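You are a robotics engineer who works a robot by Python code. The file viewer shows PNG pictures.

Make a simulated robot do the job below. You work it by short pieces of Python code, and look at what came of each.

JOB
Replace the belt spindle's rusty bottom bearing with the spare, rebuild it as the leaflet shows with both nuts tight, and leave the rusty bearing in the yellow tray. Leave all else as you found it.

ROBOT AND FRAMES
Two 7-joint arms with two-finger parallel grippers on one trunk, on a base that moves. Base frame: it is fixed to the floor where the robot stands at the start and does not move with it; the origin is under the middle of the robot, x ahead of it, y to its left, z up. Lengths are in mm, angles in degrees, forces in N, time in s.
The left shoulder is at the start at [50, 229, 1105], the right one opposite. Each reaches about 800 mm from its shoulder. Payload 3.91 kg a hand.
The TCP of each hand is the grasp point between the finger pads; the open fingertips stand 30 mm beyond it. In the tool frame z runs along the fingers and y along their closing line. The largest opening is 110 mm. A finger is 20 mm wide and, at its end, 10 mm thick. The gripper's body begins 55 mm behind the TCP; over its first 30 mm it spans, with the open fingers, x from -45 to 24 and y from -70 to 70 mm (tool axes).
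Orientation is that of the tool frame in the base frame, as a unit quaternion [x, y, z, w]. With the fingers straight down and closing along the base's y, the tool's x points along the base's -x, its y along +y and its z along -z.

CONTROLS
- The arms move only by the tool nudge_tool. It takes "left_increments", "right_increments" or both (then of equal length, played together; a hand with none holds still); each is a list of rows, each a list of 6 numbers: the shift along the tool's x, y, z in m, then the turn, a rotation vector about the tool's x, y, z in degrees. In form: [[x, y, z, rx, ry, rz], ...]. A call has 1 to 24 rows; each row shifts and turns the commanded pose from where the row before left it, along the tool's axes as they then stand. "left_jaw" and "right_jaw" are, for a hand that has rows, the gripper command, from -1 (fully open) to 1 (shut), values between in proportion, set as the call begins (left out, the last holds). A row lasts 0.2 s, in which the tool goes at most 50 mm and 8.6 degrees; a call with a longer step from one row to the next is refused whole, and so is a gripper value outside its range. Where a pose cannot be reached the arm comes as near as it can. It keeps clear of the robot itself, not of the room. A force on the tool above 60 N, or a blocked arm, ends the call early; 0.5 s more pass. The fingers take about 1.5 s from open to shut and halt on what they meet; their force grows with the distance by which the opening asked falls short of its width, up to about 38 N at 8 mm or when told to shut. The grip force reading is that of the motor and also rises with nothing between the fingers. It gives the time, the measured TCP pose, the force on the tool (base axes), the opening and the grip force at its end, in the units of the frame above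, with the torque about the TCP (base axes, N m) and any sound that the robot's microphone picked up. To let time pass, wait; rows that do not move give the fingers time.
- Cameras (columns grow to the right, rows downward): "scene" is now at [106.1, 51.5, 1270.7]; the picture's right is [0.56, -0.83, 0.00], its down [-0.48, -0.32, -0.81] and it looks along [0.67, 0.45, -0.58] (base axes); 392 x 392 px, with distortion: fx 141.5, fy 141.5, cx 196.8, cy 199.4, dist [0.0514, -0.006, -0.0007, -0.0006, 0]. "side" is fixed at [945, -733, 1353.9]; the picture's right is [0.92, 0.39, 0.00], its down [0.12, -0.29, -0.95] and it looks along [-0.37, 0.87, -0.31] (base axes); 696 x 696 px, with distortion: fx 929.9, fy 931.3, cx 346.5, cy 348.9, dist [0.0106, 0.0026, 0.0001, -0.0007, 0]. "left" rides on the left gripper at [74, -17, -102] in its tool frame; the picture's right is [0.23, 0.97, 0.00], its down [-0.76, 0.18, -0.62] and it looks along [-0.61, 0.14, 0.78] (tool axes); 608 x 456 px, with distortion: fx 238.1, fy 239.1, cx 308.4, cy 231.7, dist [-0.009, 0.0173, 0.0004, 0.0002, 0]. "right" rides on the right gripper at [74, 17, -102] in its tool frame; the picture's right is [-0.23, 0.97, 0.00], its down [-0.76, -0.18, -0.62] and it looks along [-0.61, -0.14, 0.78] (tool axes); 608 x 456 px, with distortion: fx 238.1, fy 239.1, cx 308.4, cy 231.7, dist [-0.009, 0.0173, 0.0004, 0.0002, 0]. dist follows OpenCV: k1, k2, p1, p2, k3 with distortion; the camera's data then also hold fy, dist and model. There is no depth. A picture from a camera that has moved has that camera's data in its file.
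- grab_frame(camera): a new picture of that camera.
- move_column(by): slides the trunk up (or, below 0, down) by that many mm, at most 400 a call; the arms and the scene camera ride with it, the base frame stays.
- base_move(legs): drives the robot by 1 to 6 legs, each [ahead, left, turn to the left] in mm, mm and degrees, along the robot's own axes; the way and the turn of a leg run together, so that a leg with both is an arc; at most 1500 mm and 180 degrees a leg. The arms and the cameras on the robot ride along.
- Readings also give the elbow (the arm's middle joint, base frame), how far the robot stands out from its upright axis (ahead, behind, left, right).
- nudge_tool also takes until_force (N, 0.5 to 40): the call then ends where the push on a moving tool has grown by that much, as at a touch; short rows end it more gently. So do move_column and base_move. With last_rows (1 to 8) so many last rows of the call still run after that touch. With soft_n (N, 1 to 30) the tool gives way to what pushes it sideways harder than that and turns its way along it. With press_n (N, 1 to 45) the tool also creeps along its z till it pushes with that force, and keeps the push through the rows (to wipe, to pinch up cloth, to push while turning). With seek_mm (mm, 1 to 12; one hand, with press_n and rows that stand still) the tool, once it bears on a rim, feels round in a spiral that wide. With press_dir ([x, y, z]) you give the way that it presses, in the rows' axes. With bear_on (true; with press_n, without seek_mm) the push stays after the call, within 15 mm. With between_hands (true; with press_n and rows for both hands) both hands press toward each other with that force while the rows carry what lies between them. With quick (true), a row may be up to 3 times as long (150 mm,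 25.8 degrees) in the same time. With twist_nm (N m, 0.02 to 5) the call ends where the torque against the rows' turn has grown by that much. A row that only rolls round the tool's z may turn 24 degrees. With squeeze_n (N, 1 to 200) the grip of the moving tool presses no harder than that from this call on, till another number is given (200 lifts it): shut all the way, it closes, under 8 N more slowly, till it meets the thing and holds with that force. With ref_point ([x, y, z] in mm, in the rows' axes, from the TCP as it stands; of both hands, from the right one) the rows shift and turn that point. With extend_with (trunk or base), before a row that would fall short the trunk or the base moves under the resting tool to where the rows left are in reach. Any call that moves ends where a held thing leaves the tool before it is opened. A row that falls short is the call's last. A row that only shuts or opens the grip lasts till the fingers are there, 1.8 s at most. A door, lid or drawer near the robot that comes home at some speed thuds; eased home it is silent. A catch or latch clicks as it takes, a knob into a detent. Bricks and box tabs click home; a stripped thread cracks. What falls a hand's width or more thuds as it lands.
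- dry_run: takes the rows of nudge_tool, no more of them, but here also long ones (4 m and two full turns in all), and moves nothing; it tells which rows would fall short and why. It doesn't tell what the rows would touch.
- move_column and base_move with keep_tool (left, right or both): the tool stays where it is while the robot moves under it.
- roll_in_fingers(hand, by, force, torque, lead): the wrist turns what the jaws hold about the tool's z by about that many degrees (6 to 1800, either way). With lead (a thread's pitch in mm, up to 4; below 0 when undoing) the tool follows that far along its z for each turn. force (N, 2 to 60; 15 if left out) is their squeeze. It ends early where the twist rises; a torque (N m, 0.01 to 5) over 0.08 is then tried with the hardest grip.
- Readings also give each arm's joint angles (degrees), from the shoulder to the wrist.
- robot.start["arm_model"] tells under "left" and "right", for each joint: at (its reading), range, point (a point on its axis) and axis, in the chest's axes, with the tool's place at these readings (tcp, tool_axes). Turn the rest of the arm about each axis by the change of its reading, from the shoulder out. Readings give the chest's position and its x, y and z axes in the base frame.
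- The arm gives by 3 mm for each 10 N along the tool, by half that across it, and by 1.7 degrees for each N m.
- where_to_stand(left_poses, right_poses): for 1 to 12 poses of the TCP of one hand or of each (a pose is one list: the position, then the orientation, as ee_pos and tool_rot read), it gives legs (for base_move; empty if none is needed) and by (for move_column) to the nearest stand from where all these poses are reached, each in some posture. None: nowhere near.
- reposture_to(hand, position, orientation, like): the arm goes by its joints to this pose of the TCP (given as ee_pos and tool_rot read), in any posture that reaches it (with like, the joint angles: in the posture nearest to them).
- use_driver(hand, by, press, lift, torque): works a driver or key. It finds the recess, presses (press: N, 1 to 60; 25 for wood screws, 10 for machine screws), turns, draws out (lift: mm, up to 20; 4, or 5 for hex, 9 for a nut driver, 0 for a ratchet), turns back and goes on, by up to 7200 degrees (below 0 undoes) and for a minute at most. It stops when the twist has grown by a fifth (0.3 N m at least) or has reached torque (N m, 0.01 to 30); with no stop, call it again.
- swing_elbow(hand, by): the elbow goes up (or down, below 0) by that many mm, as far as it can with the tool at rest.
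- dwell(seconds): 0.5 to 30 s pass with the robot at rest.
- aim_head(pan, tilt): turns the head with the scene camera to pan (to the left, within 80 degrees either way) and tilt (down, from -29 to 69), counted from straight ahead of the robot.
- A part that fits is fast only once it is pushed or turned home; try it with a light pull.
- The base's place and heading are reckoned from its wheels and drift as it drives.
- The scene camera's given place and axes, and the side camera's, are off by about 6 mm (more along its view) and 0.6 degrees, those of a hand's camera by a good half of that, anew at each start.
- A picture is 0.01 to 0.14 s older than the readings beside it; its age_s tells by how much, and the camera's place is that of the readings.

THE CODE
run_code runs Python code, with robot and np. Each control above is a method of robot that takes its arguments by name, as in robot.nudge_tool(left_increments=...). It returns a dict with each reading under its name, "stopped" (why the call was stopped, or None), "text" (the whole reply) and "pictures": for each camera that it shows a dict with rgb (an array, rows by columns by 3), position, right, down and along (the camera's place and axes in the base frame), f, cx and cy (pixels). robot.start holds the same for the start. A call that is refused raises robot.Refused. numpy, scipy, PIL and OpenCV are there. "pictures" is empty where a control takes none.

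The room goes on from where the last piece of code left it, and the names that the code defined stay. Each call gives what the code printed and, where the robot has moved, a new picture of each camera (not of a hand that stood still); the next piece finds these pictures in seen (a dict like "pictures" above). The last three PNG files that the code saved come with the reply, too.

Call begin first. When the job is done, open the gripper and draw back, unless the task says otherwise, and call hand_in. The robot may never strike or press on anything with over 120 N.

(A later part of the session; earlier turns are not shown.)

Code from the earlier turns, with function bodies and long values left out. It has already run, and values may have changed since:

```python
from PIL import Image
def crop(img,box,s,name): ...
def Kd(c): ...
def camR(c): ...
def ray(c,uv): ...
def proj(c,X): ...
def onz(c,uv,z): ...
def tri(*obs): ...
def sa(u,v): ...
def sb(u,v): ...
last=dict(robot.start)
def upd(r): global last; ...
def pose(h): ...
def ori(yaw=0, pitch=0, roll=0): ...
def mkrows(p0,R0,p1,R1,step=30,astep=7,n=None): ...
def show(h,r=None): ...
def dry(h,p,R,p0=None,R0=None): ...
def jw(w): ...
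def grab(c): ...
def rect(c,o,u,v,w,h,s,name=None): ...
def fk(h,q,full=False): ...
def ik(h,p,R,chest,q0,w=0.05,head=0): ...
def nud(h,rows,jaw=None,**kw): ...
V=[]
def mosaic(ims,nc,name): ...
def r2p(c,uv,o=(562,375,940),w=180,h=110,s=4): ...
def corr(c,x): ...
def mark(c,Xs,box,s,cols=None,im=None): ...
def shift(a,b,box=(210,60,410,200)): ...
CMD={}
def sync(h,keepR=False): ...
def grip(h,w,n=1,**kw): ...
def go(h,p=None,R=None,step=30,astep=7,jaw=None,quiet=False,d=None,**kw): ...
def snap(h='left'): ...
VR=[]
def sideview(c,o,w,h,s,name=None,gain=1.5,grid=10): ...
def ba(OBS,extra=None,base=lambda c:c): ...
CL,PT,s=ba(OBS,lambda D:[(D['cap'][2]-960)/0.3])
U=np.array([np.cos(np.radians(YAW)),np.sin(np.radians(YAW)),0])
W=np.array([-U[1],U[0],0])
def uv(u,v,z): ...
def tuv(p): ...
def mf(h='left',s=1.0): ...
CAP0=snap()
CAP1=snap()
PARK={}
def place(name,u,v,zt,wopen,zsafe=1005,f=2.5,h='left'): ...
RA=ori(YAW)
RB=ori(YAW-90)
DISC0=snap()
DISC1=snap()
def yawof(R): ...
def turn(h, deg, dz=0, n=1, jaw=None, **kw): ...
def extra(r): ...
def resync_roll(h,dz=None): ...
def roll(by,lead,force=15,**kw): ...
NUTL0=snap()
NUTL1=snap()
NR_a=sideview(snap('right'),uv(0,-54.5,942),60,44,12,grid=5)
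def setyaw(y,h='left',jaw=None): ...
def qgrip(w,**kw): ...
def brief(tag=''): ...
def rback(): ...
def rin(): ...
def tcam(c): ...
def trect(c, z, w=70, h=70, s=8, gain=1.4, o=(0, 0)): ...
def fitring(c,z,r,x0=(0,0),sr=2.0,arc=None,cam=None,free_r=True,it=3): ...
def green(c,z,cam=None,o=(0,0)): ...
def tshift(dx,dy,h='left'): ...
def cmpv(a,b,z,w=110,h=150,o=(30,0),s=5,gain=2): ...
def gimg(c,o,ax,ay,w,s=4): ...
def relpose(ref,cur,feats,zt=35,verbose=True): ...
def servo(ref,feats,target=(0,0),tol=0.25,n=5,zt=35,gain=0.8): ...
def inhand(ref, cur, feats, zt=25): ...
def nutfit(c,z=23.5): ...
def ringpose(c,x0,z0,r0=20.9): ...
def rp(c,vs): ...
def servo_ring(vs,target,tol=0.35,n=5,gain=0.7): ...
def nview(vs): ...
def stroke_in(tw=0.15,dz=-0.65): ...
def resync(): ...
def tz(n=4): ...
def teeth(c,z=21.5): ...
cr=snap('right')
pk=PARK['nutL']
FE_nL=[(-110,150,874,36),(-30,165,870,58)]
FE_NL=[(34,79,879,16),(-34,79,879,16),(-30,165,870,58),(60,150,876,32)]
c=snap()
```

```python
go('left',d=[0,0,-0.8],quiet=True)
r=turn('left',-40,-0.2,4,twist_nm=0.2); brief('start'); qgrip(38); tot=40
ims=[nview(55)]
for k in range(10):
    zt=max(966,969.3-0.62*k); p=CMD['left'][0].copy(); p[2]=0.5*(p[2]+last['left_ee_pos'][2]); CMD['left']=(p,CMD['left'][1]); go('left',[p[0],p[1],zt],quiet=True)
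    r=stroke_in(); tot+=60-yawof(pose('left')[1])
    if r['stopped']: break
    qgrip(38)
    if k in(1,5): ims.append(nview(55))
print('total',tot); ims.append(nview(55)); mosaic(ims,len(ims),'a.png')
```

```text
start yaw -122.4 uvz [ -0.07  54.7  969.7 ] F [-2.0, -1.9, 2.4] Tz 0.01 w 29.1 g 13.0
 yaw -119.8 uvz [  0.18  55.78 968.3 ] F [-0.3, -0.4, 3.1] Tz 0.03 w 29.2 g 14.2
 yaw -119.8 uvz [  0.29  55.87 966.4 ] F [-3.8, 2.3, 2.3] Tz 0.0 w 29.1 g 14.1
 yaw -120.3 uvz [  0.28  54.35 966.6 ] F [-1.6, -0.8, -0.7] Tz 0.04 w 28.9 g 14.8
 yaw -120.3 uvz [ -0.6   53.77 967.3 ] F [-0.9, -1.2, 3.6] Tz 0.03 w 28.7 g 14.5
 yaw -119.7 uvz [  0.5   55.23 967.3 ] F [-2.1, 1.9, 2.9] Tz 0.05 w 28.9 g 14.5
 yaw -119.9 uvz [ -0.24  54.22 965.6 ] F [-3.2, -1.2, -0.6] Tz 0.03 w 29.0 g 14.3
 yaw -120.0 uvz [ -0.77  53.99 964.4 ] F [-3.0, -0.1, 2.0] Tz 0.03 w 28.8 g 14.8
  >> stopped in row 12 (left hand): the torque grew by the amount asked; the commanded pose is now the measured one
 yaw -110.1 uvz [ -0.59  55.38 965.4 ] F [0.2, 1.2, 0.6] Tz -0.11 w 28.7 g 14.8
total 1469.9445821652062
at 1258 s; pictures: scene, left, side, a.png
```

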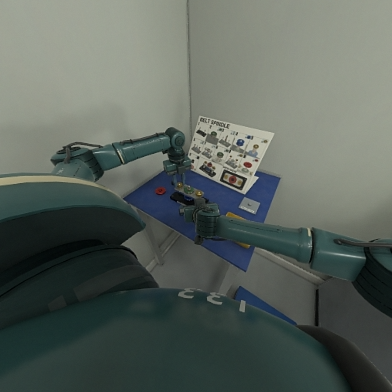

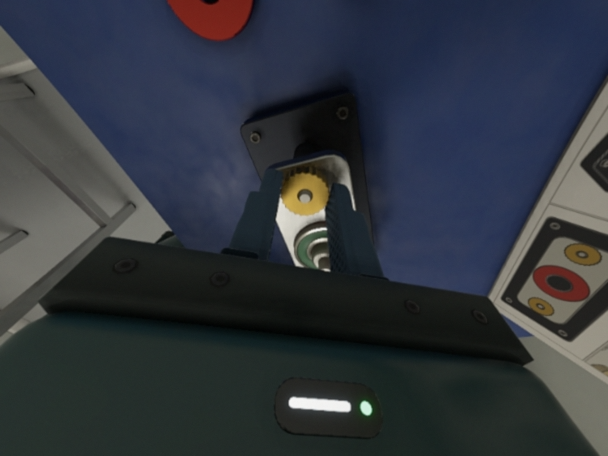

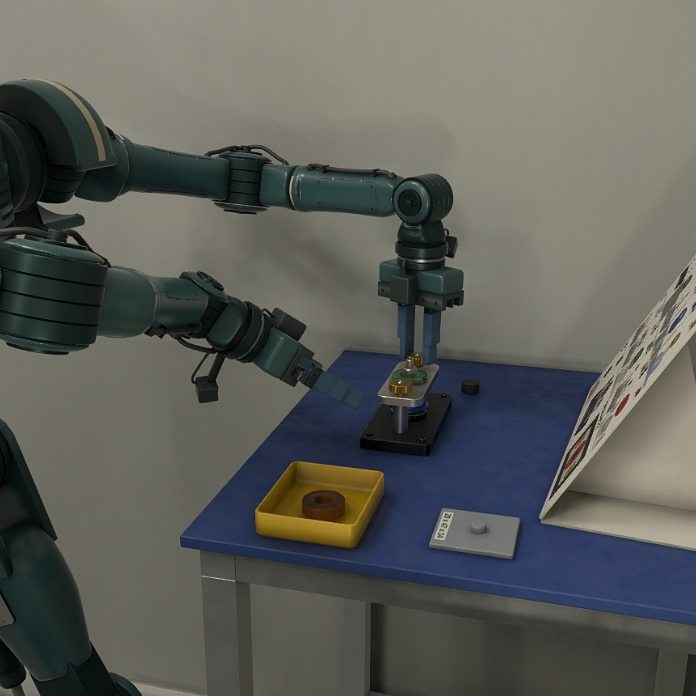

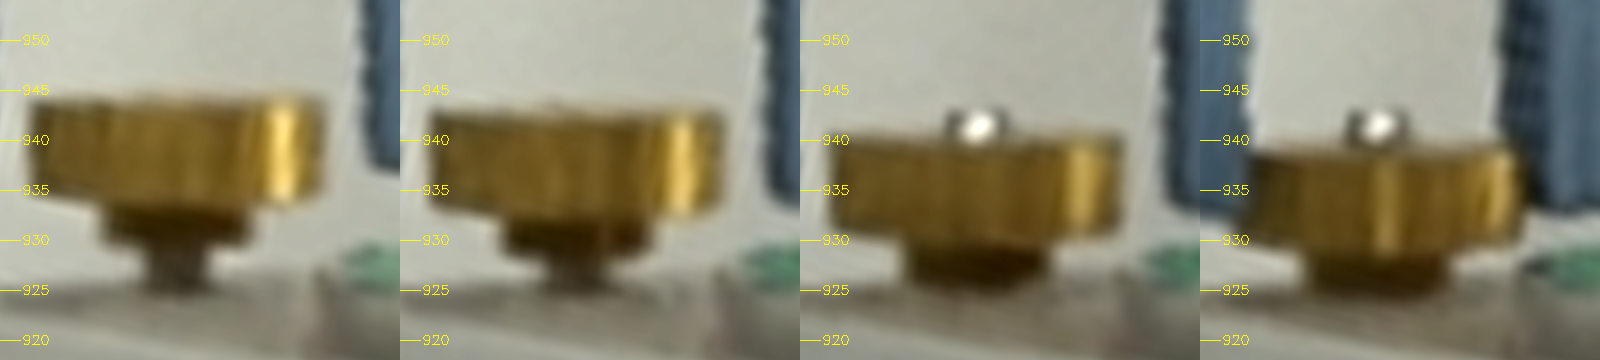

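```python
qgrip(38); resync()
for y0 in (-45,-45):
    go('left',uv(-0.2,54.7,963.5),ori(y0),quiet=True); qgrip(None,squeeze_n=200); mf(s=.5); print(teeth(snap()))
    for i in range(6):
        turn('left',-10,n=6); t=tz(5); print(round(yawof(pose('left')[1]),1),round(t,3),last['left_mean force'],last['left_gripper_width'],teeth(snap()))
        if t>0.2: break
    qgrip(38); print('open',teeth(snap()))
    if t>0.2: break
sideview(snap('right'),uv(0,55,936),60,36,12,'a.png',grid=5);
```

```text
meanF uvz [ 1.34  0.52 -0.15] pos uvz [ -0.3   53.73 961.4 ] cmd [ -0.2  54.7 963.5] T [0.05, -0.04, -0.02] w 28.4
(np.int64(24), -2.6)
-55.0 0.088 [-2.1, -2.09, -1.46] 28.4 (np.int64(24), -2.6)
-64.9 0.102 [-2.98, 0.64, 0.1] 28.4 (np.int64(25), 5.2)
-75.0 0.086 [-3.51, -2.69, -2.08] 28.4 (np.int64(24), -2.2)
-84.9 0.096 [-2.68, -1.49, -1.89] 28.1 (np.int64(24), -2.0)
-95.1 0.12 [-4.37, -1.08, -1.45] 28.5 (np.int64(24), -1.3)
-104.9 0.112 [-3.14, -1.77, -1.66] 28.5 (np.int64(24), -0.3)
open (np.int64(24), -0.4)
  meanF uvz [-0.12 -0.07 -0.05] pos uvz [ -0.8   53.79 962.2 ] cmd [ -0.2  54.7 963.5] T [-0.01, 0.0, 0.05] w 28.9
(np.int64(25), 6.7)
-55.0 0.112 [-0.18, -0.42, -0.02] 28.8 (np.int64(24), 3.8)
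-65.0 0.124 [-2.46, -1.88, 0.26] 28.4 (np.int64(24), -2.9)
-75.0 0.12 [-0.53, -0.26, -0.04] 28.2 (np.int64(24), -2.2)
-84.6 0.134 [-2.68, -1.24, 1.55] 28.6 (np.int64(24), -1.0)
-94.8 0.142 [-2.25, -1.46, 0.08] 28.6 (np.int64(24), 0.7)
-105.0 0.138 [-0.01, 0.74, -0.1] 28.3 (np.int64(24), 3.1)
open (np.int64(24), 3.9)
at 1324 s; pictures: scene, left, side, a.png
```

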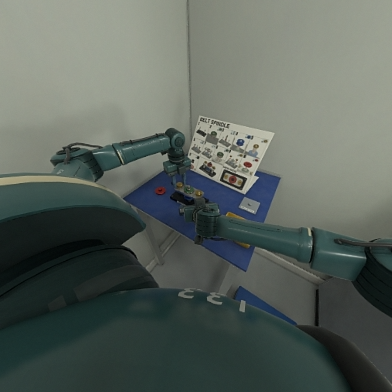

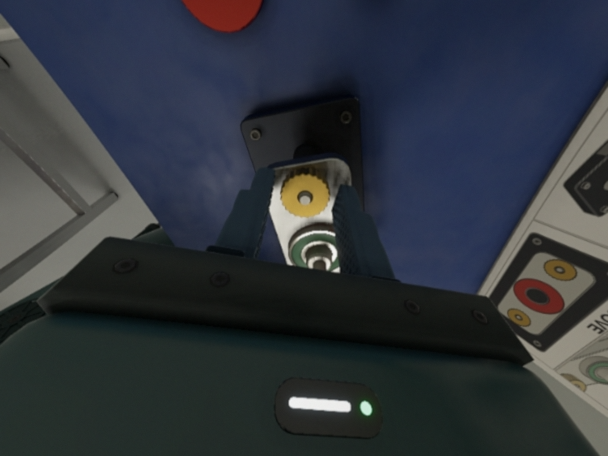

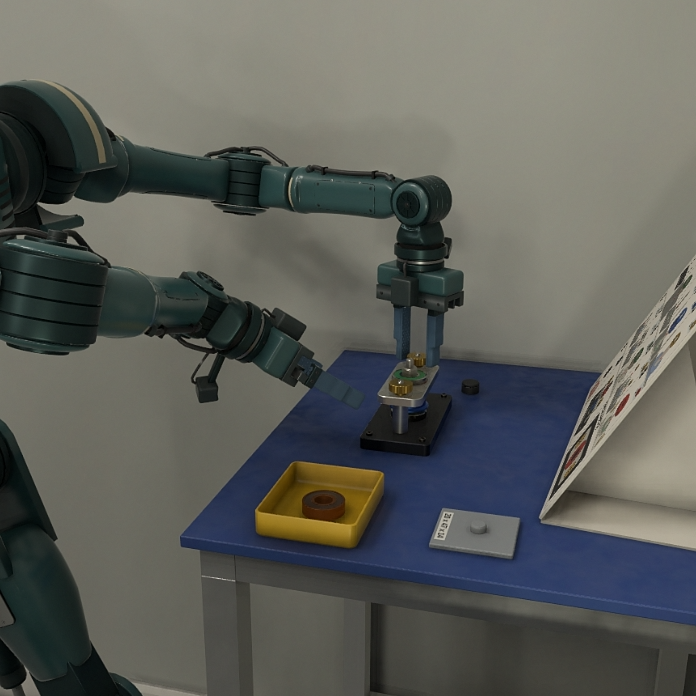

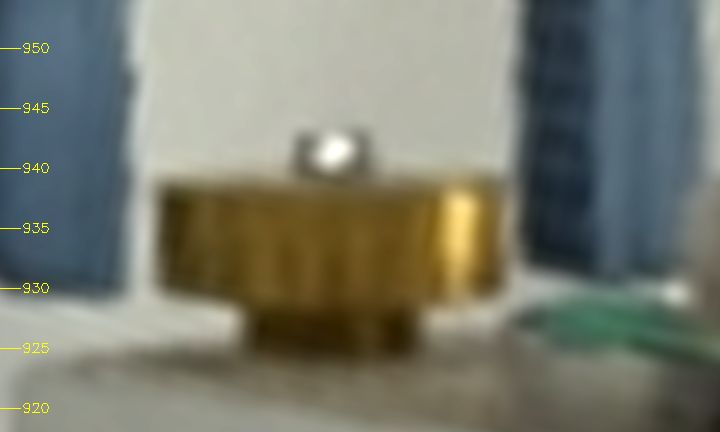

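```python
go('left',d=[0,0,42],step=8)
pk=PARK['disc']
go('left',uv(-30,165,1005),RB,jaw=jw(68),step=15); print(last['left_elbow'],last['stands out'])
go('left',uv(-30,165,918),step=12); c=snap()
def discfit(c,z=22.5): return fitring(c,z,10.3,(-2,0),sr=2.5,arc=np.r_[-90:91:4]),fitring(c,z,26.6,(-2,0),sr=2.5,arc=np.r_[-50:51:4,130:231:4])
FE_d=[(-30,165,870,58),(60,150,876,32)]
relpose(pk['up'],c,FE_d,zt=50)
go('left',uv(-30,165,895),step=3,until_force=3)
c,d=servo(pk['open'],FE_d,tol=0.4,zt=25,gain=0.7)
go('left',d=[0,0,-max(0,d[2]-0.3)],quiet=True); c=snap(); relpose(pk['open'],c,FE_d,zt=25)
grip('left',None,squeeze_n=15); c=snap(); print(discfit(c),discfit(DISC1),discfit(DISC0))
go('left',d=[0,0,10],step=2,until_force=6)
go('left',uv(-30,165,1005),step=12)
go('left',uv(0,0,1005),step=12)
go('left',uv(0,0,982),step=2,until_force=3); mf(s=.5)
FE_D=[(34,79,879,16),(-34,79,879,16),(0,55,941.5,34),(25,66,927,14),(-25,66,927,14)]
c=snap(); relpose(DISC0,DISC1,FE_D,zt=32); relpose(DISC0,c,FE_D,zt=32); print(discfit(c))
Image.fromarray(np.hstack([trect(x,22.5,90,130,5,o=(20,0)) for x in(DISC0,DISC1,c)])).save('a.png')
sideview(snap('right'),uv(0,0,945),110,50,8,'b.png',grid=5);
```

```text
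left t 1326.0 p [ 553.1  423.3 1003.1] z [-0.001, 0.002, -1.0] yaw -105.4 F [0.0, 0.0, 0.3] T [-0.02, 0.01, -0.01] w 38.3 g 0.0 stop: None
left t 1328.2 p [ 507.6  529.8 1003.5] z [0.004, -0.001, -1.0] yaw -82.3 F [-0.7, -0.1, 0.4] T [-0.05, -0.01, 0.01] w 68.4 g 0.0 stop: None
[208.2, 494.0, 1183.7] [465.0, 295.0, 667.0, 295.0]
  !! off cmd [ 0.84  0.71 -3.2 ] [-0.08 -0.09  0.  ]
left t 1330.3 p [508.1 529.9 914.8] z [0.002, -0.001, -1.0] yaw -82.3 F [0.1, -0.4, -0.4] T [0.03, -0.01, 0.0] w 68.4 g 0.1 stop: None
  rel uvz [ 0.88 -0.99 -1.15] rot [ 0.   -0.    0.06] cc [0.96, 0.85] res 0.02
left t 1332.7 p [507.6 528.8 893.4] z [0.002, -0.001, -1.0] yaw -82.3 F [-0.1, -0.2, 0.4] T [0.01, -0.04, -0.01] w 68.4 g 0.1 stop: None
  rel uvz [ 1.26 -0.36  0.98] rot [-0.02  0.    0.09] cc [0.96, 0.9] res 0.02
  rel uvz [0.64 0.63 1.2 ] rot [-0.04  0.    0.12] cc [0.97, 0.91] res 0.03
  rel uvz [-0.24  0.22  1.26] rot [-0.01  0.    0.05] cc [0.97, 0.93] res 0.01
  rel uvz [ 0.29 -0.65  0.22] rot [0.01 0.   0.03] cc [0.97, 0.93] res 0.01
left t 1337.2 p [506.7 529.1 893.2] z [0.004, -0.001, -1.0] yaw -82.3 F [0.6, -0.2, -0.6] T [0.04, 0.01, -0.04] w 53.4 g 13.1 stop: None
(array([-1.79, -0.1 , 10.17,  0.12]), array([-1.61, -0.19, 26.66,  0.02])) (array([-1.33, -0.37,  9.66,  0.12]), array([-0.36, -0.17, 27.6 ,  0.22])) (array([-1.83, -0.14,  8.38,  0.16]), array([-1.54, -0.1 , 26.71,  0.21]))
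  !! off cmd [ 1.93 -0.53 -2.54] [-0.06 -0.25  0.  ]
left t 1339.1 p [507.9 528.3 901.5] z [0.004, -0.001, -1.0] yaw -82.3 F [0.0, 0.4, -0.3] T [0.04, -0.01, 0.0] w 53.4 g 12.9 stop: None
left t 1341.3 p [ 507.   527.4 1003.1] z [0.004, -0.001, -1.0] yaw -82.3 F [0.6, -0.1, -1.4] T [0.01, 0.01, -0.03] w 53.4 g 12.8 stop: None
left t 1344.6 p [ 559.   368.4 1004.5] z [0.004, -0.001, -1.0] yaw -82.5 F [0.7, 0.0, -0.4] T [0.0, 0.02, 0.01] w 53.4 g 12.5 stop: None
  !! off cmd [-1.9 -0.1 -2.6] [-0.06 -0.25  0.  ]
left t 1347.5 p [557.2 369.6 979.4] z [0.004, -0.001, -1.0] yaw -82.3 F [0.3, -0.2, -0.1] T [-0.01, -0.02, 0.0] w 53.4 g 12.5 stop: None
  meanF uvz [-0.19  0.07 -0.45] pos uvz [ -2.     0.17 979.2 ] cmd [  0.   0. 982.] T [-0.01, 0.03, 0.01] w 53.4
  rel uvz [-0.03  0.63 30.93] rot [-0.48 -0.1  -0.23] cc [0.87, 0.83, 0.89, 0.93] res 0.31
  rel uvz [-0.81 -0.64 13.28] rot [-0.34 -0.47 -0.05] cc [0.91, 0.94, 0.88, 0.96, 0.94] res 0.39
(array([-2.18, -0.22, 10.41,  0.11]), array([ 0.21, -0.32, 27.92,  0.46]))
at 1349 s; pictures: scene, left, side, a.png, b.png
```

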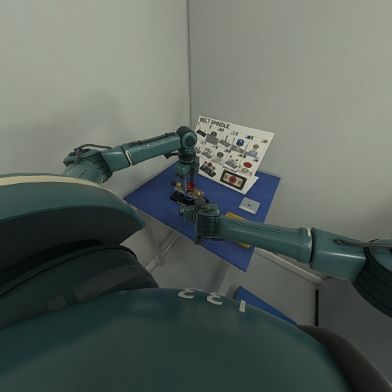

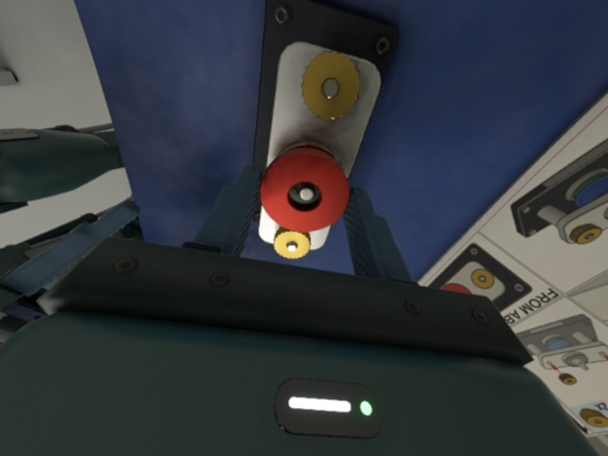

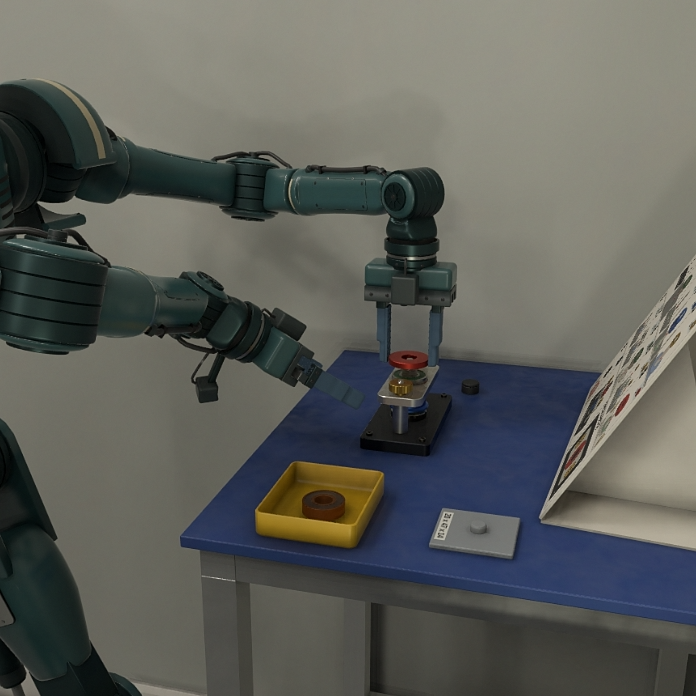

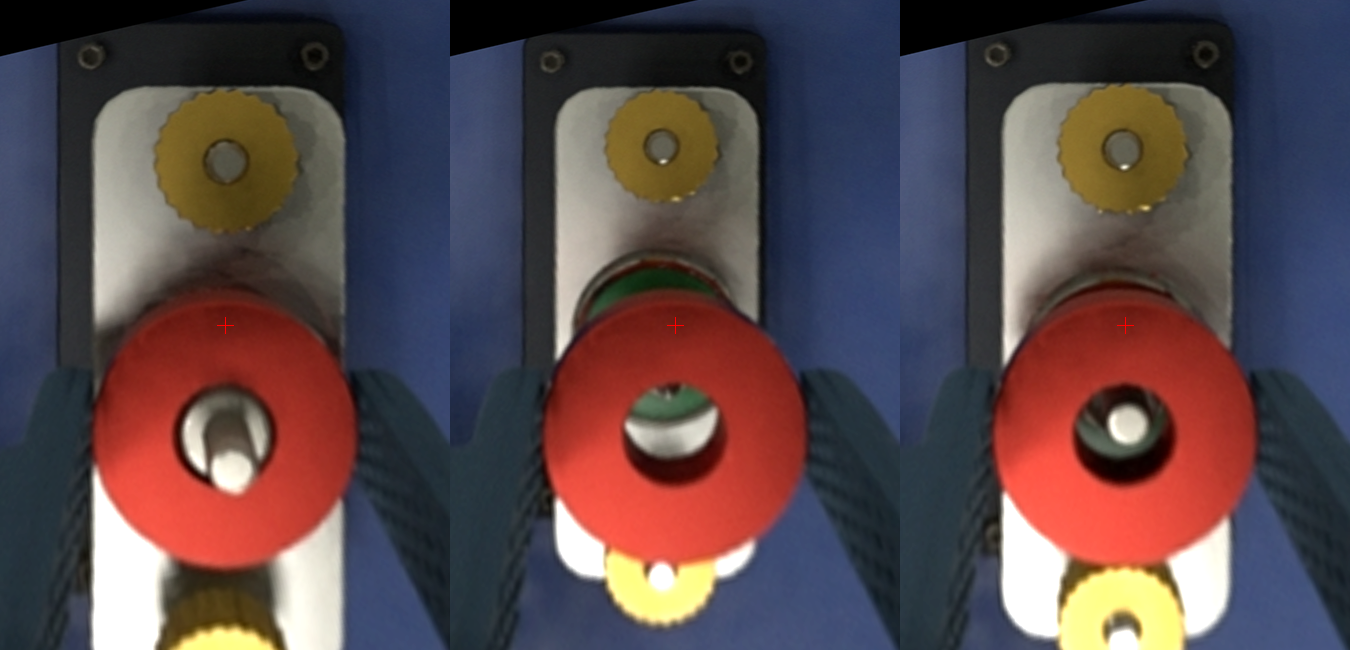

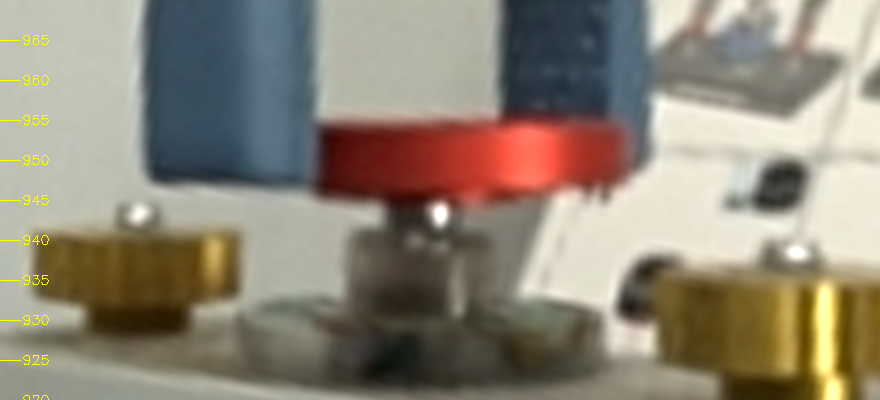

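```python
c,d=servo(DISC0,FE_D,(0,-0.3),tol=0.35,zt=32,gain=0.7)
r=go('left',d=[0,0,-16],step=0.7,until_force=4); mf(s=.5); c=snap(); d,_=relpose(DISC0,c,FE_D,zt=32)
sideview(snap('right'),uv(0,0,945),110,50,8,'b.png',grid=5);
```

```text
rel uvz [-0.79 -0.66 13.28] rot [-0.31 -0.47 -0.05] cc [0.92, 0.93, 0.88, 0.96, 0.93] res 0.34
  rel uvz [ 0.14 -0.24 13.25] rot [-0.46 -0.53 -0.2 ] cc [0.92, 0.92, 0.89, 0.95, 0.95] res 0.44
  >> stopped in row 23 (left hand): the force on the tool changed by as much as was asked; the commanded pose now lies on the row's line, as far along as the tool got
left t 1355.9 p [558.4 369.1 966.5] z [0.004, -0.001, -1.0] yaw -82.5 F [1.3, -0.2, 0.8] T [0.0, -0.04, 0.01] w 53.4 g 12.8 stop: stopped in row 23 (left hand): the force on the tool changed by as much as was asked; the commanded pose now lies on the row's line, as far along as the tool got
  meanF uvz [0.56 0.34 0.42] pos uvz [ -0.67  -0.51 966.5 ] cmd [  0.55   0.25 966.5 ] T [-0.01, -0.04, 0.05] w 53.4
  rel uvz [-0.55 -0.41  0.54] rot [ 0.06 -0.07  0.39] cc [0.89, 0.88, 0.92, 0.96, 0.96] res 0.28
at 1357 s; pictures: scene, left, side, b.png
```

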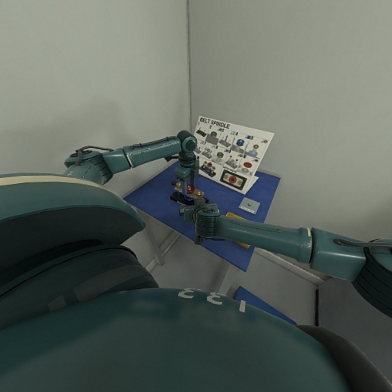

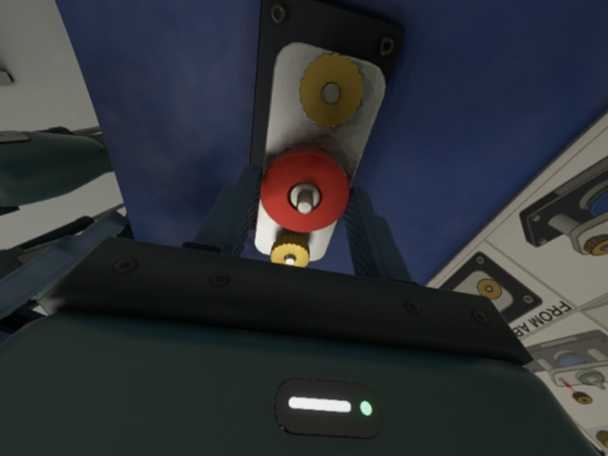

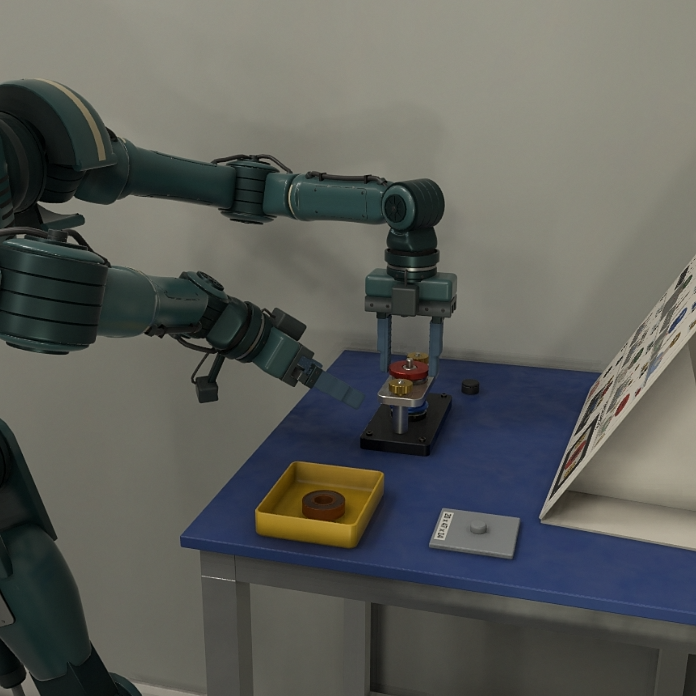

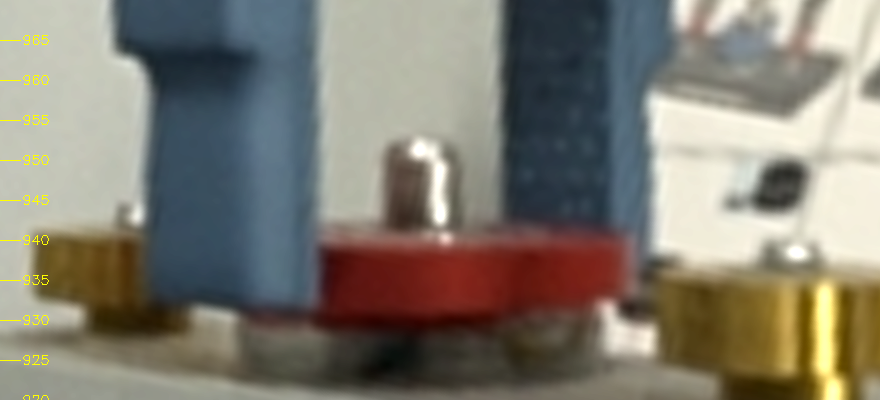

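```python
grip('left',66,2); go('left',d=[0,0,42],step=7)
pk=PARK['cap']
go('left',uv(0,0,1008),RA,jaw=jw(42))
go('left',uv(60,150,1008),step=15)
go('left',uv(60,150,918),step=12); c=snap()
FE_c=[(60,150,876,32),(34,79,879,16)]
relpose(pk['up'],c,FE_c,zt=50)
go('left',uv(60,150,896),step=3,until_force=3)
c,d=servo(pk['open'],FE_c,tol=0.4,zt=25,gain=0.7)
go('left',d=[0,0,-max(0,d[2]-0.2)],quiet=True); c=snap(); relpose(pk['open'],c,FE_c,zt=25)
grip('left',None,squeeze_n=30); c=snap(); inhand(pk['held'],c,[(-1,0,17,22)])
go('left',d=[0,0,10],step=2,until_force=6)
go('left',uv(60,150,1008),step=12)
go('left',uv(0,0,1008),step=12)
go('left',uv(0,0,995),step=2,until_force=3); mf(s=.5)
FE_C=[(-34,79,879,16),(-34,-79,879,16),(-25,66,927,14),(-25,-66,927,14),(0,55,941.5,32),(0,-55,941.5,32)]
c=snap(); relpose(CAP0,CAP1,FE_C,zt=34); relpose(CAP0,c,FE_C,zt=34); inhand(CAP1,c,[(-1,0,17,22)])
Image.fromarray(np.hstack([trect(x,17,60,60,9,2.5) for x in(CAP0,CAP1,c)])).save('a.png')
sideview(snap('right'),uv(0,0,955),80,50,10,'b.png',grid=5);
```

```text
left t 1358.2 p [558.4 369.1 966.5] z [0.004, -0.001, -1.0] yaw -82.3 F [-0.2, -0.4, -0.2] T [0.0, 0.03, 0.01] w 66.2 g 0.1 stop: None
left t 1359.7 p [ 557.8  370.  1007.9] z [0.004, -0.001, -1.0] yaw -82.5 F [-0.3, -0.2, -0.2] T [0.0, 0.0, 0.0] w 66.2 g 0.1 stop: None
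left t 1362.8 p [ 557.7  369.3 1008.7] z [0.006, 0.004, -1.0] yaw 7.5 F [-0.1, 0.2, 0.1] T [-0.06, 0.02, 0.02] w 42.4 g 0.0 stop: None
left t 1365.5 p [ 599.1  525.6 1009.1] z [0.004, 0.0, -1.0] yaw 7.2 F [0.9, 0.1, -0.4] T [0.0, -0.01, 0.02] w 42.4 g 0.2 stop: None
  !! off cmd [ 1.44 -2.49  1.3 ] [ 0.12 -0.11 -0.36]
left t 1368.1 p [599.9 523.9 919.3] z [0.002, 0.002, -1.0] yaw 7.3 F [-0.2, 0.0, -0.7] T [0.03, 0.01, 0.03] w 42.4 g 0.0 stop: None
  rel uvz [ 2.86 -2.8   2.08] rot [-0.07 -0.06  0.26] cc [0.83, 0.95] res 0.08
  !! off cmd [ 2.24 -2.49 -0.6 ] [ 0.12 -0.11 -0.36]
left t 1370.7 p [600.7 523.9 895.4] z [0.002, 0.002, -1.0] yaw 7.3 F [-0.3, 0.2, -0.1] T [-0.01, 0.0, -0.01] w 42.4 g 0.1 stop: None
  rel uvz [ 2.46 -2.06  3.84] rot [-0.11 -0.06  0.26] cc [0.75, 0.97] res 0.07
  rel uvz [ 0.67 -1.07  3.73] rot [-0.13 -0.07  0.29] cc [0.83, 0.97] res 0.08
  rel uvz [ 0.19 -0.16  3.73] rot [-0.15 -0.08  0.35] cc [0.85, 0.97] res 0.1
  rel uvz [ 0.2  -0.23  0.62] rot [-0.16 -0.08  0.36] cc [0.87, 0.97] res 0.1
left t 1375.2 p [597.9 526.7 894.2] z [0.002, 0.002, -1.0] yaw 7.3 F [-0.7, -0.2, -0.2] T [0.04, -0.02, 0.0] w 25.1 g 29.1 stop: None
  part in hand uvz [-0.46 -0.03 -0.27] rot [0. 0. 0.]
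left t 1377.0 p [597.  526.4 902.7] z [0.002, 0.002, -1.0] yaw 7.3 F [-0.6, -0.8, 0.6] T [0.0, 0.01, 0.0] w 25.1 g 29.1 stop: None
left t 1379.4 p [ 599.2  524.6 1009.6] z [0.002, 0.002, -1.0] yaw 7.3 F [-0.4, -0.4, -0.1] T [-0.01, 0.01, 0.04] w 25.1 g 29.3 stop: None
left t 1382.5 p [ 558.7  367.9 1008.8] z [0.002, 0.004, -1.0] yaw 7.3 F [0.4, -0.9, -0.2] T [0.01, 0.0, -0.03] w 25.1 g 29.7 stop: None
left t 1384.2 p [559.4 370.  996.5] z [0.002, 0.002, -1.0] yaw 7.3 F [-0.1, 0.6, -0.4] T [0.02, 0.0, -0.01] w 25.1 g 29.7 stop: None
  meanF uvz [-0.22 -0.26 -0.61] pos uvz [  0.32   0.16 996.6 ] cmd [  0.   0. 995.] T [0.0, 0.02, 0.0] w 25.1
  rel uvz [ 0.71  0.58 26.91] rot [0.17 0.03 0.1 ] cc [0.86, 0.87, 0.87, 0.83, 0.84, 0.67] res 0.29
  rel uvz [ 1.89  0.07 17.67] rot [-0.08 -0.3   0.44] cc [0.85, 0.88, 0.89, 0.85, 0.84, 0.61] res 0.44
  part in hand uvz [-0.39 -0.09 -0.24] rot [0. 0. 0.]
at 1386 s; pictures: scene, left, side, a.png, b.png
```

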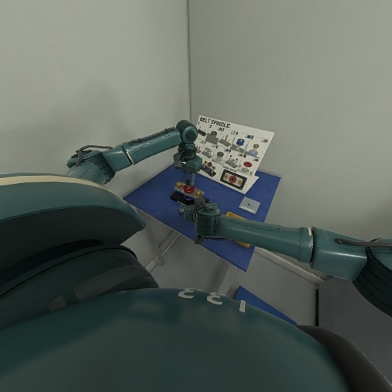

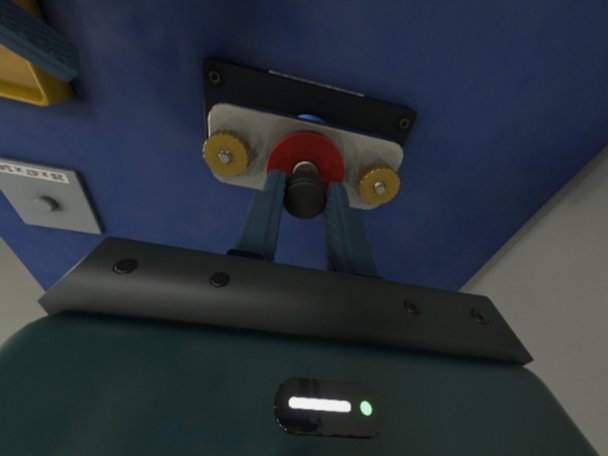

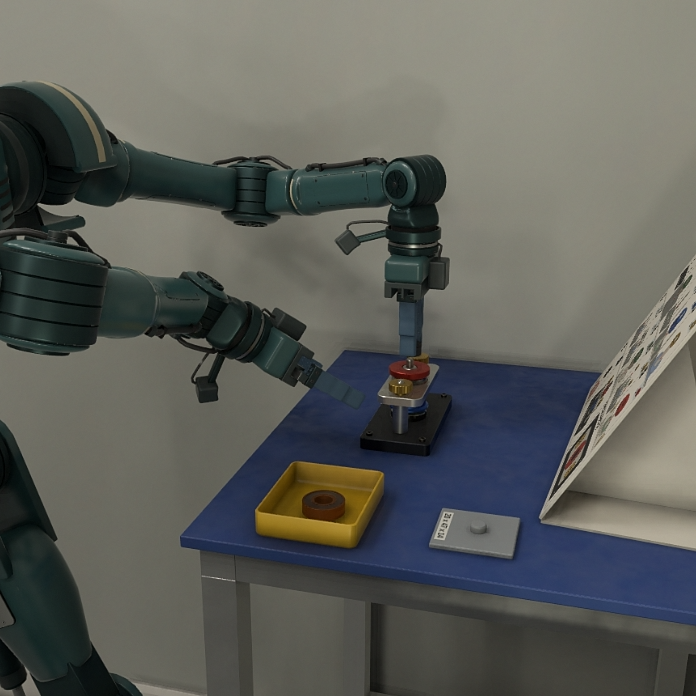

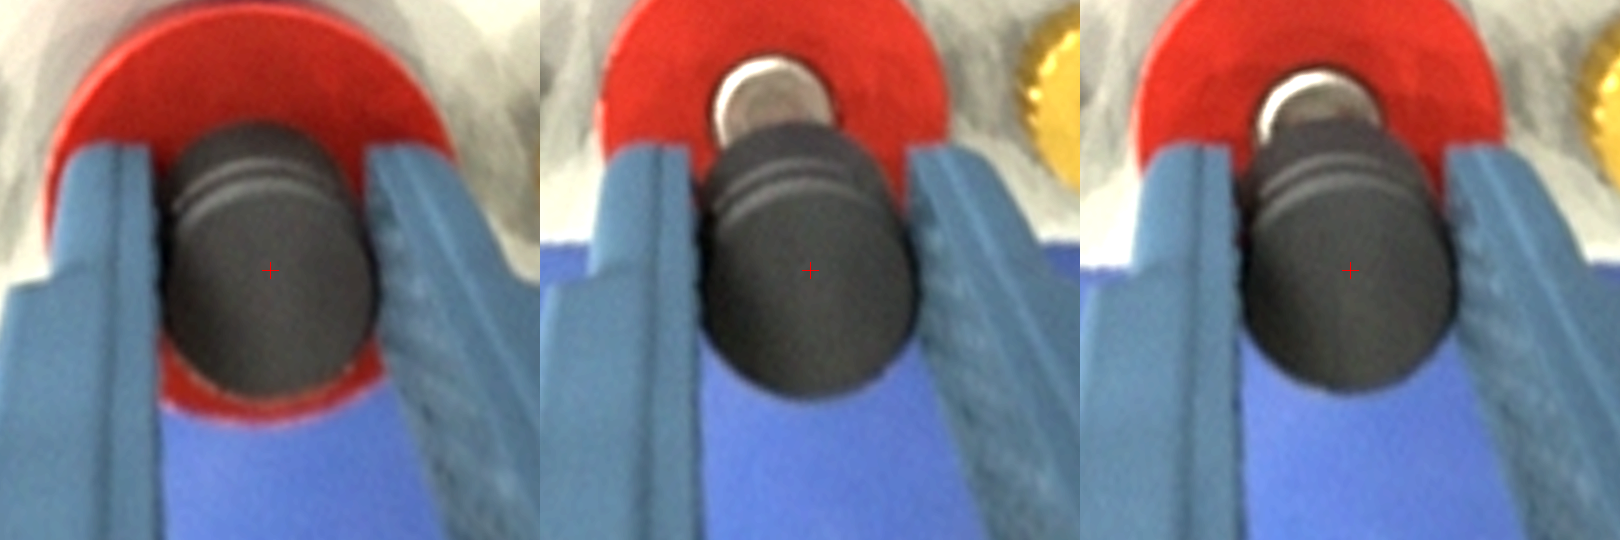

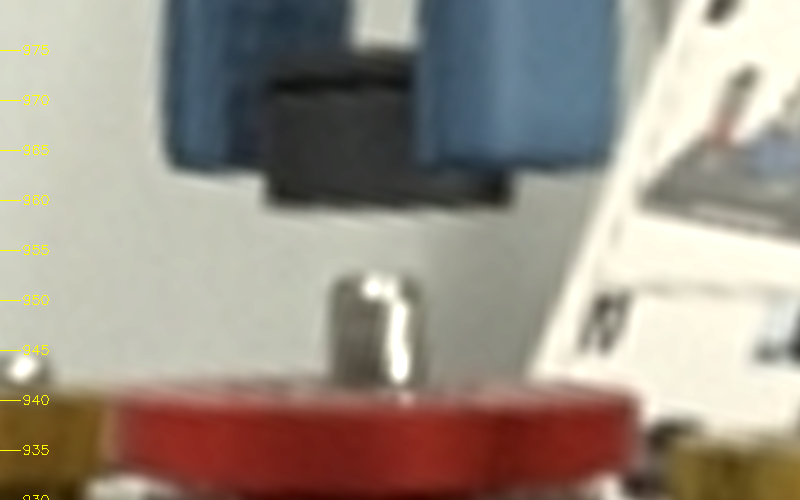

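```python
go('left',d=[0,0,-3],quiet=True)
c,d=servo(CAP0,FE_C,(0.4,0),tol=0.35,zt=34,gain=0.7)
a=sideview(snap('right'),uv(0,0,955),80,50,10,grid=5)
r=go('left',d=[0,0,-16],step=0.7,until_force=4); mf(s=.5); c=snap(); d,_=relpose(CAP0,c,FE_C,zt=34)
b=sideview(snap('right'),uv(0,0,955),80,50,10,grid=5); mosaic([a,b],2,'b.png')
```

```text
rel uvz [ 1.65  0.04 13.82] rot [-0.16 -0.32  0.4 ] cc [0.88, 0.89, 0.91, 0.88, 0.82, 0.67] res 0.5
  rel uvz [ 0.26  0.55 13.88] rot [-0.15 -0.32  0.42] cc [0.86, 0.88, 0.9, 0.9, 0.83, 0.68] res 0.46
  rel uvz [ 0.31  0.38 13.86] rot [-0.16 -0.35  0.44] cc [0.87, 0.89, 0.9, 0.9, 0.82, 0.69] res 0.48
  rel uvz [ 0.12 -0.86 14.88] rot [-0.04 -0.27  0.55] cc [0.88, 0.89, 0.9, 0.84, 0.83, 0.6] res 0.36
  rel uvz [ 0.04 -0.87 13.68] rot [-0.03 -0.3   0.49] cc [0.86, 0.88, 0.92, 0.86, 0.83, 0.63] res 0.52
  >> stopped in row 23 (left hand): the force on the tool changed by as much as was asked; the commanded pose now lies on the row's line, as far along as the tool got
left t 1396.4 p [558.1 369.7 976.9] z [0.002, 0.002, -1.0] yaw 7.3 F [0.9, -0.9, 0.6] T [-0.02, 0.0, 0.01] w 25.1 g 29.6 stop: stopped in row 23 (left hand): the force on the tool changed by as much as was asked; the commanded pose now lies on the row's line, as far along as the tool got
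  meanF uvz [0.08 0.32 0.07] pos uvz [ -0.89   0.12 976.9 ] cmd [ -0.52  -0.08 976.9 ] T [0.04, 0.01, 0.01] w 25.1
  rel uvz [0.44 0.01 0.53] rot [-0.12 -0.22  0.44] cc [0.9, 0.87, 0.97, 0.98, 0.83, 0.72] res 0.29
at 1398 s; pictures: scene, left, side, b.png
```

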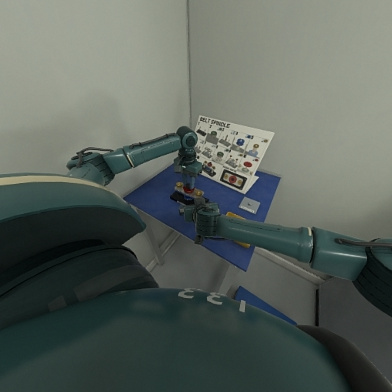

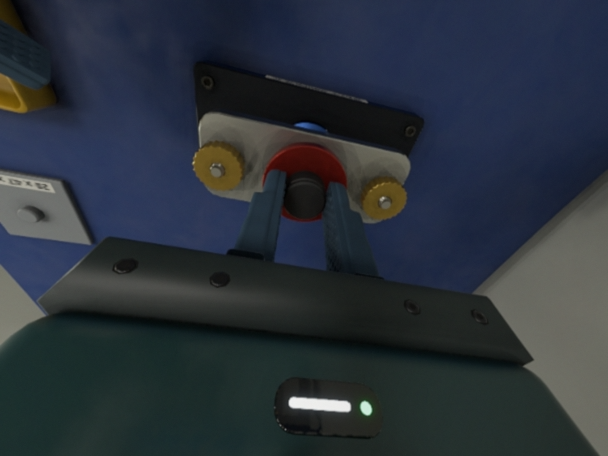

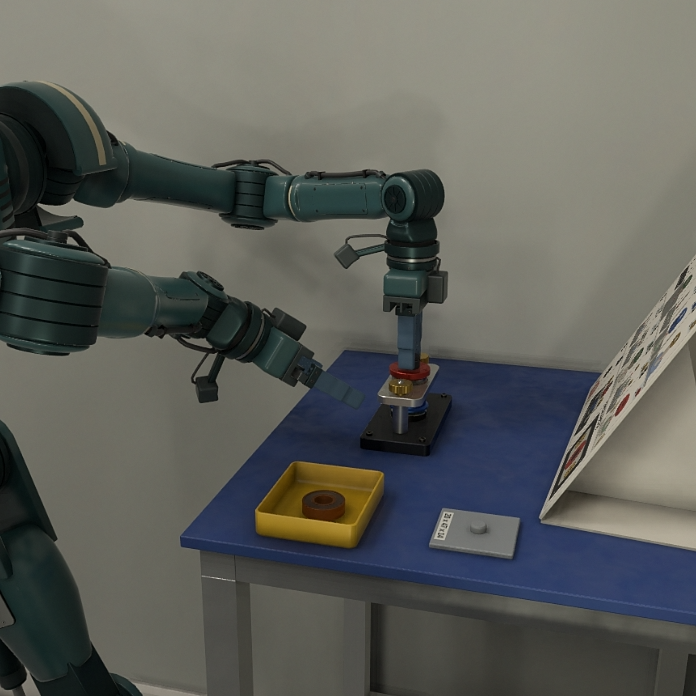

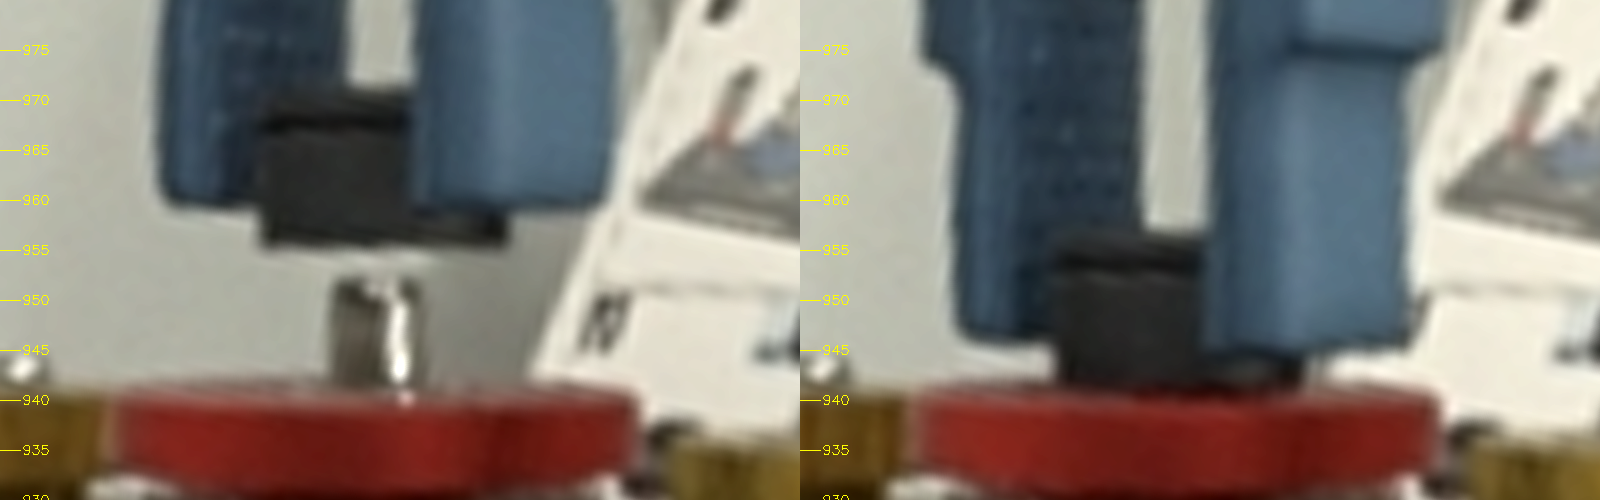

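```python
r=go('left',d=[0,0,-11],step=0.5,until_force=20); print([l for l in r['text'].split('\n') if 'heard' in l]); mf(s=.5); c=snap(); d,_=relpose(CAP0,c,FE_C,zt=34); inhand(CAP0,c,[(-1,0,17,22)])
sideview(snap('right'),uv(0,0,955),80,50,10,'b.png',grid=5);
```

```text
>> heard: snap
  >> stopped in row 22 (left hand): the force on the tool changed by as much as was asked; the commanded pose now lies on the row's line, as far along as the tool got
left t 1403.0 p [560.3 368.6 977.6] z [0.002, 0.002, -1.0] yaw 7.3 F [-1.3, 0.3, 3.3] T [0.0, -0.02, -0.04] w 25.1 g 29.9 stop: stopped in row 22 (left hand): the force on the tool changed by as much as was asked; the commanded pose now lies on the row's line, as far along as the tool got
['heard: snap']
  meanF uvz [-1.12  0.1   3.69] pos uvz [  0.83  -1.32 977.5 ] cmd [ -0.52  -0.08 977.6 ] T [0.02, -0.03, -0.02] w 25.1
  rel uvz [0.94 0.03 0.77] rot [-0.16 -0.37  0.35] cc [0.87, 0.88, 0.98, 0.98, 0.81, 0.71] res 0.31
  part in hand uvz [-0.32 -0.08 -0.19] rot [0. 0. 0.]
at 1404 s; pictures: scene, side, b.png
```

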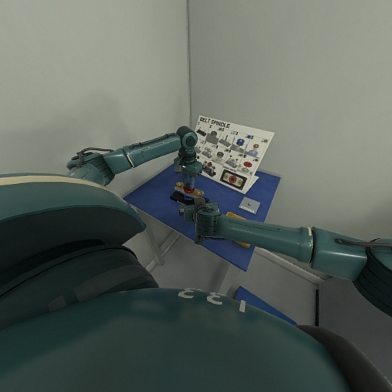

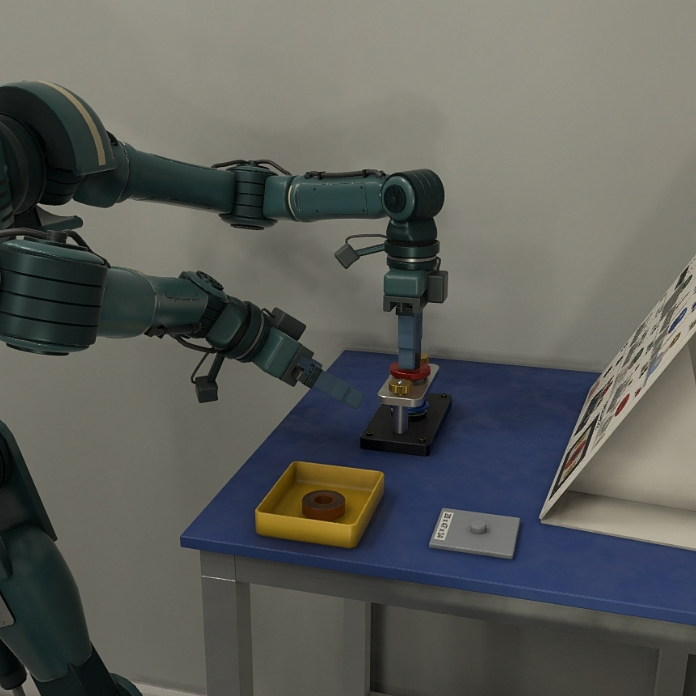

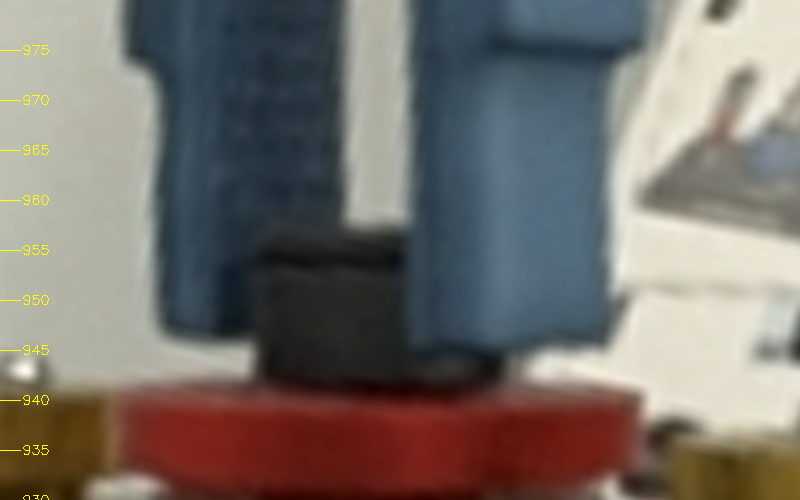

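```python
for i in range(12):
    go('left',d=[0,0,0.5],quiet=True); f=mf(s=.8)
    if f[2]<-1.8: break
go('left',d=[0,0,-1.2],quiet=True); mf(s=.8)
grip('left',44,2); go('left',d=[0,0,45],step=7)
go('left',uv(0,0,1040),jaw=jw(60)); FIN=snap(); FINr=snap('right')
mosaic([sideview(x,uv(0,0,915),180,110,5,grid=10) for x in(VR[-1],FINr)],1,'b.png')
mosaic([rect(x,uv(0,0,935),-W,U,200,110,5) for x in(corr(V[0],CL),FIN)],1,'a.png')
```

```text
meanF uvz [-0.4   0.32  2.8 ] pos uvz [  0.83  -1.32 977.5 ] cmd [ -0.52  -0.08 978.1 ] T [0.01, -0.04, -0.01] w 25.1
  meanF uvz [-0.32  0.15  2.47] pos uvz [  0.83  -1.32 977.5 ] cmd [ -0.52  -0.08 978.6 ] T [0.04, -0.06, 0.01] w 25.1
  meanF uvz [ 0.15  1.87 -0.02] pos uvz [ -0.88  -1.29 978.1 ] cmd [ -0.52  -0.08 979.1 ] T [0.14, -0.1, 0.0] w 25.1
  meanF uvz [0.25 0.9  0.18] pos uvz [ -0.76  -1.11 978.  ] cmd [ -0.52  -0.08 979.6 ] T [0.04, -0.04, 0.03] w 25.1
  meanF uvz [ 0.11  0.25 -2.63] pos uvz [ -0.73  -0.91 978.1 ] cmd [ -0.52  -0.08 980.1 ] T [0.03, 0.02, 0.03] w 25.1
  meanF uvz [0.92 0.76 0.03] pos uvz [ -1.17  -1.15 978.  ] cmd [ -0.52  -0.08 978.9 ] T [0.05, -0.09, 0.0] w 25.1
left t 1412.2 p [558.  368.4 978. ] z [0.006, 0.004, -1.0] yaw 7.3 F [-0.4, -0.1, -0.4] T [0.03, 0.01, 0.03] w 44.2 g 0.2 stop: None
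left t 1414.0 p [ 559.1  368.5 1023.5] z [0.006, 0.004, -1.0] yaw 7.3 F [0.0, -0.1, 0.0] T [0.0, -0.03, -0.01] w 44.2 g 0.0 stop: None
left t 1414.8 p [ 559.8  369.1 1038. ] z [0.006, 0.004, -1.0] yaw 7.3 F [-0.2, -0.1, 0.5] T [-0.02, 0.02, -0.01] w 59.8 g 0.1 stop: None
at 1416 s; pictures: scene, left, side, b.png, a.png
```

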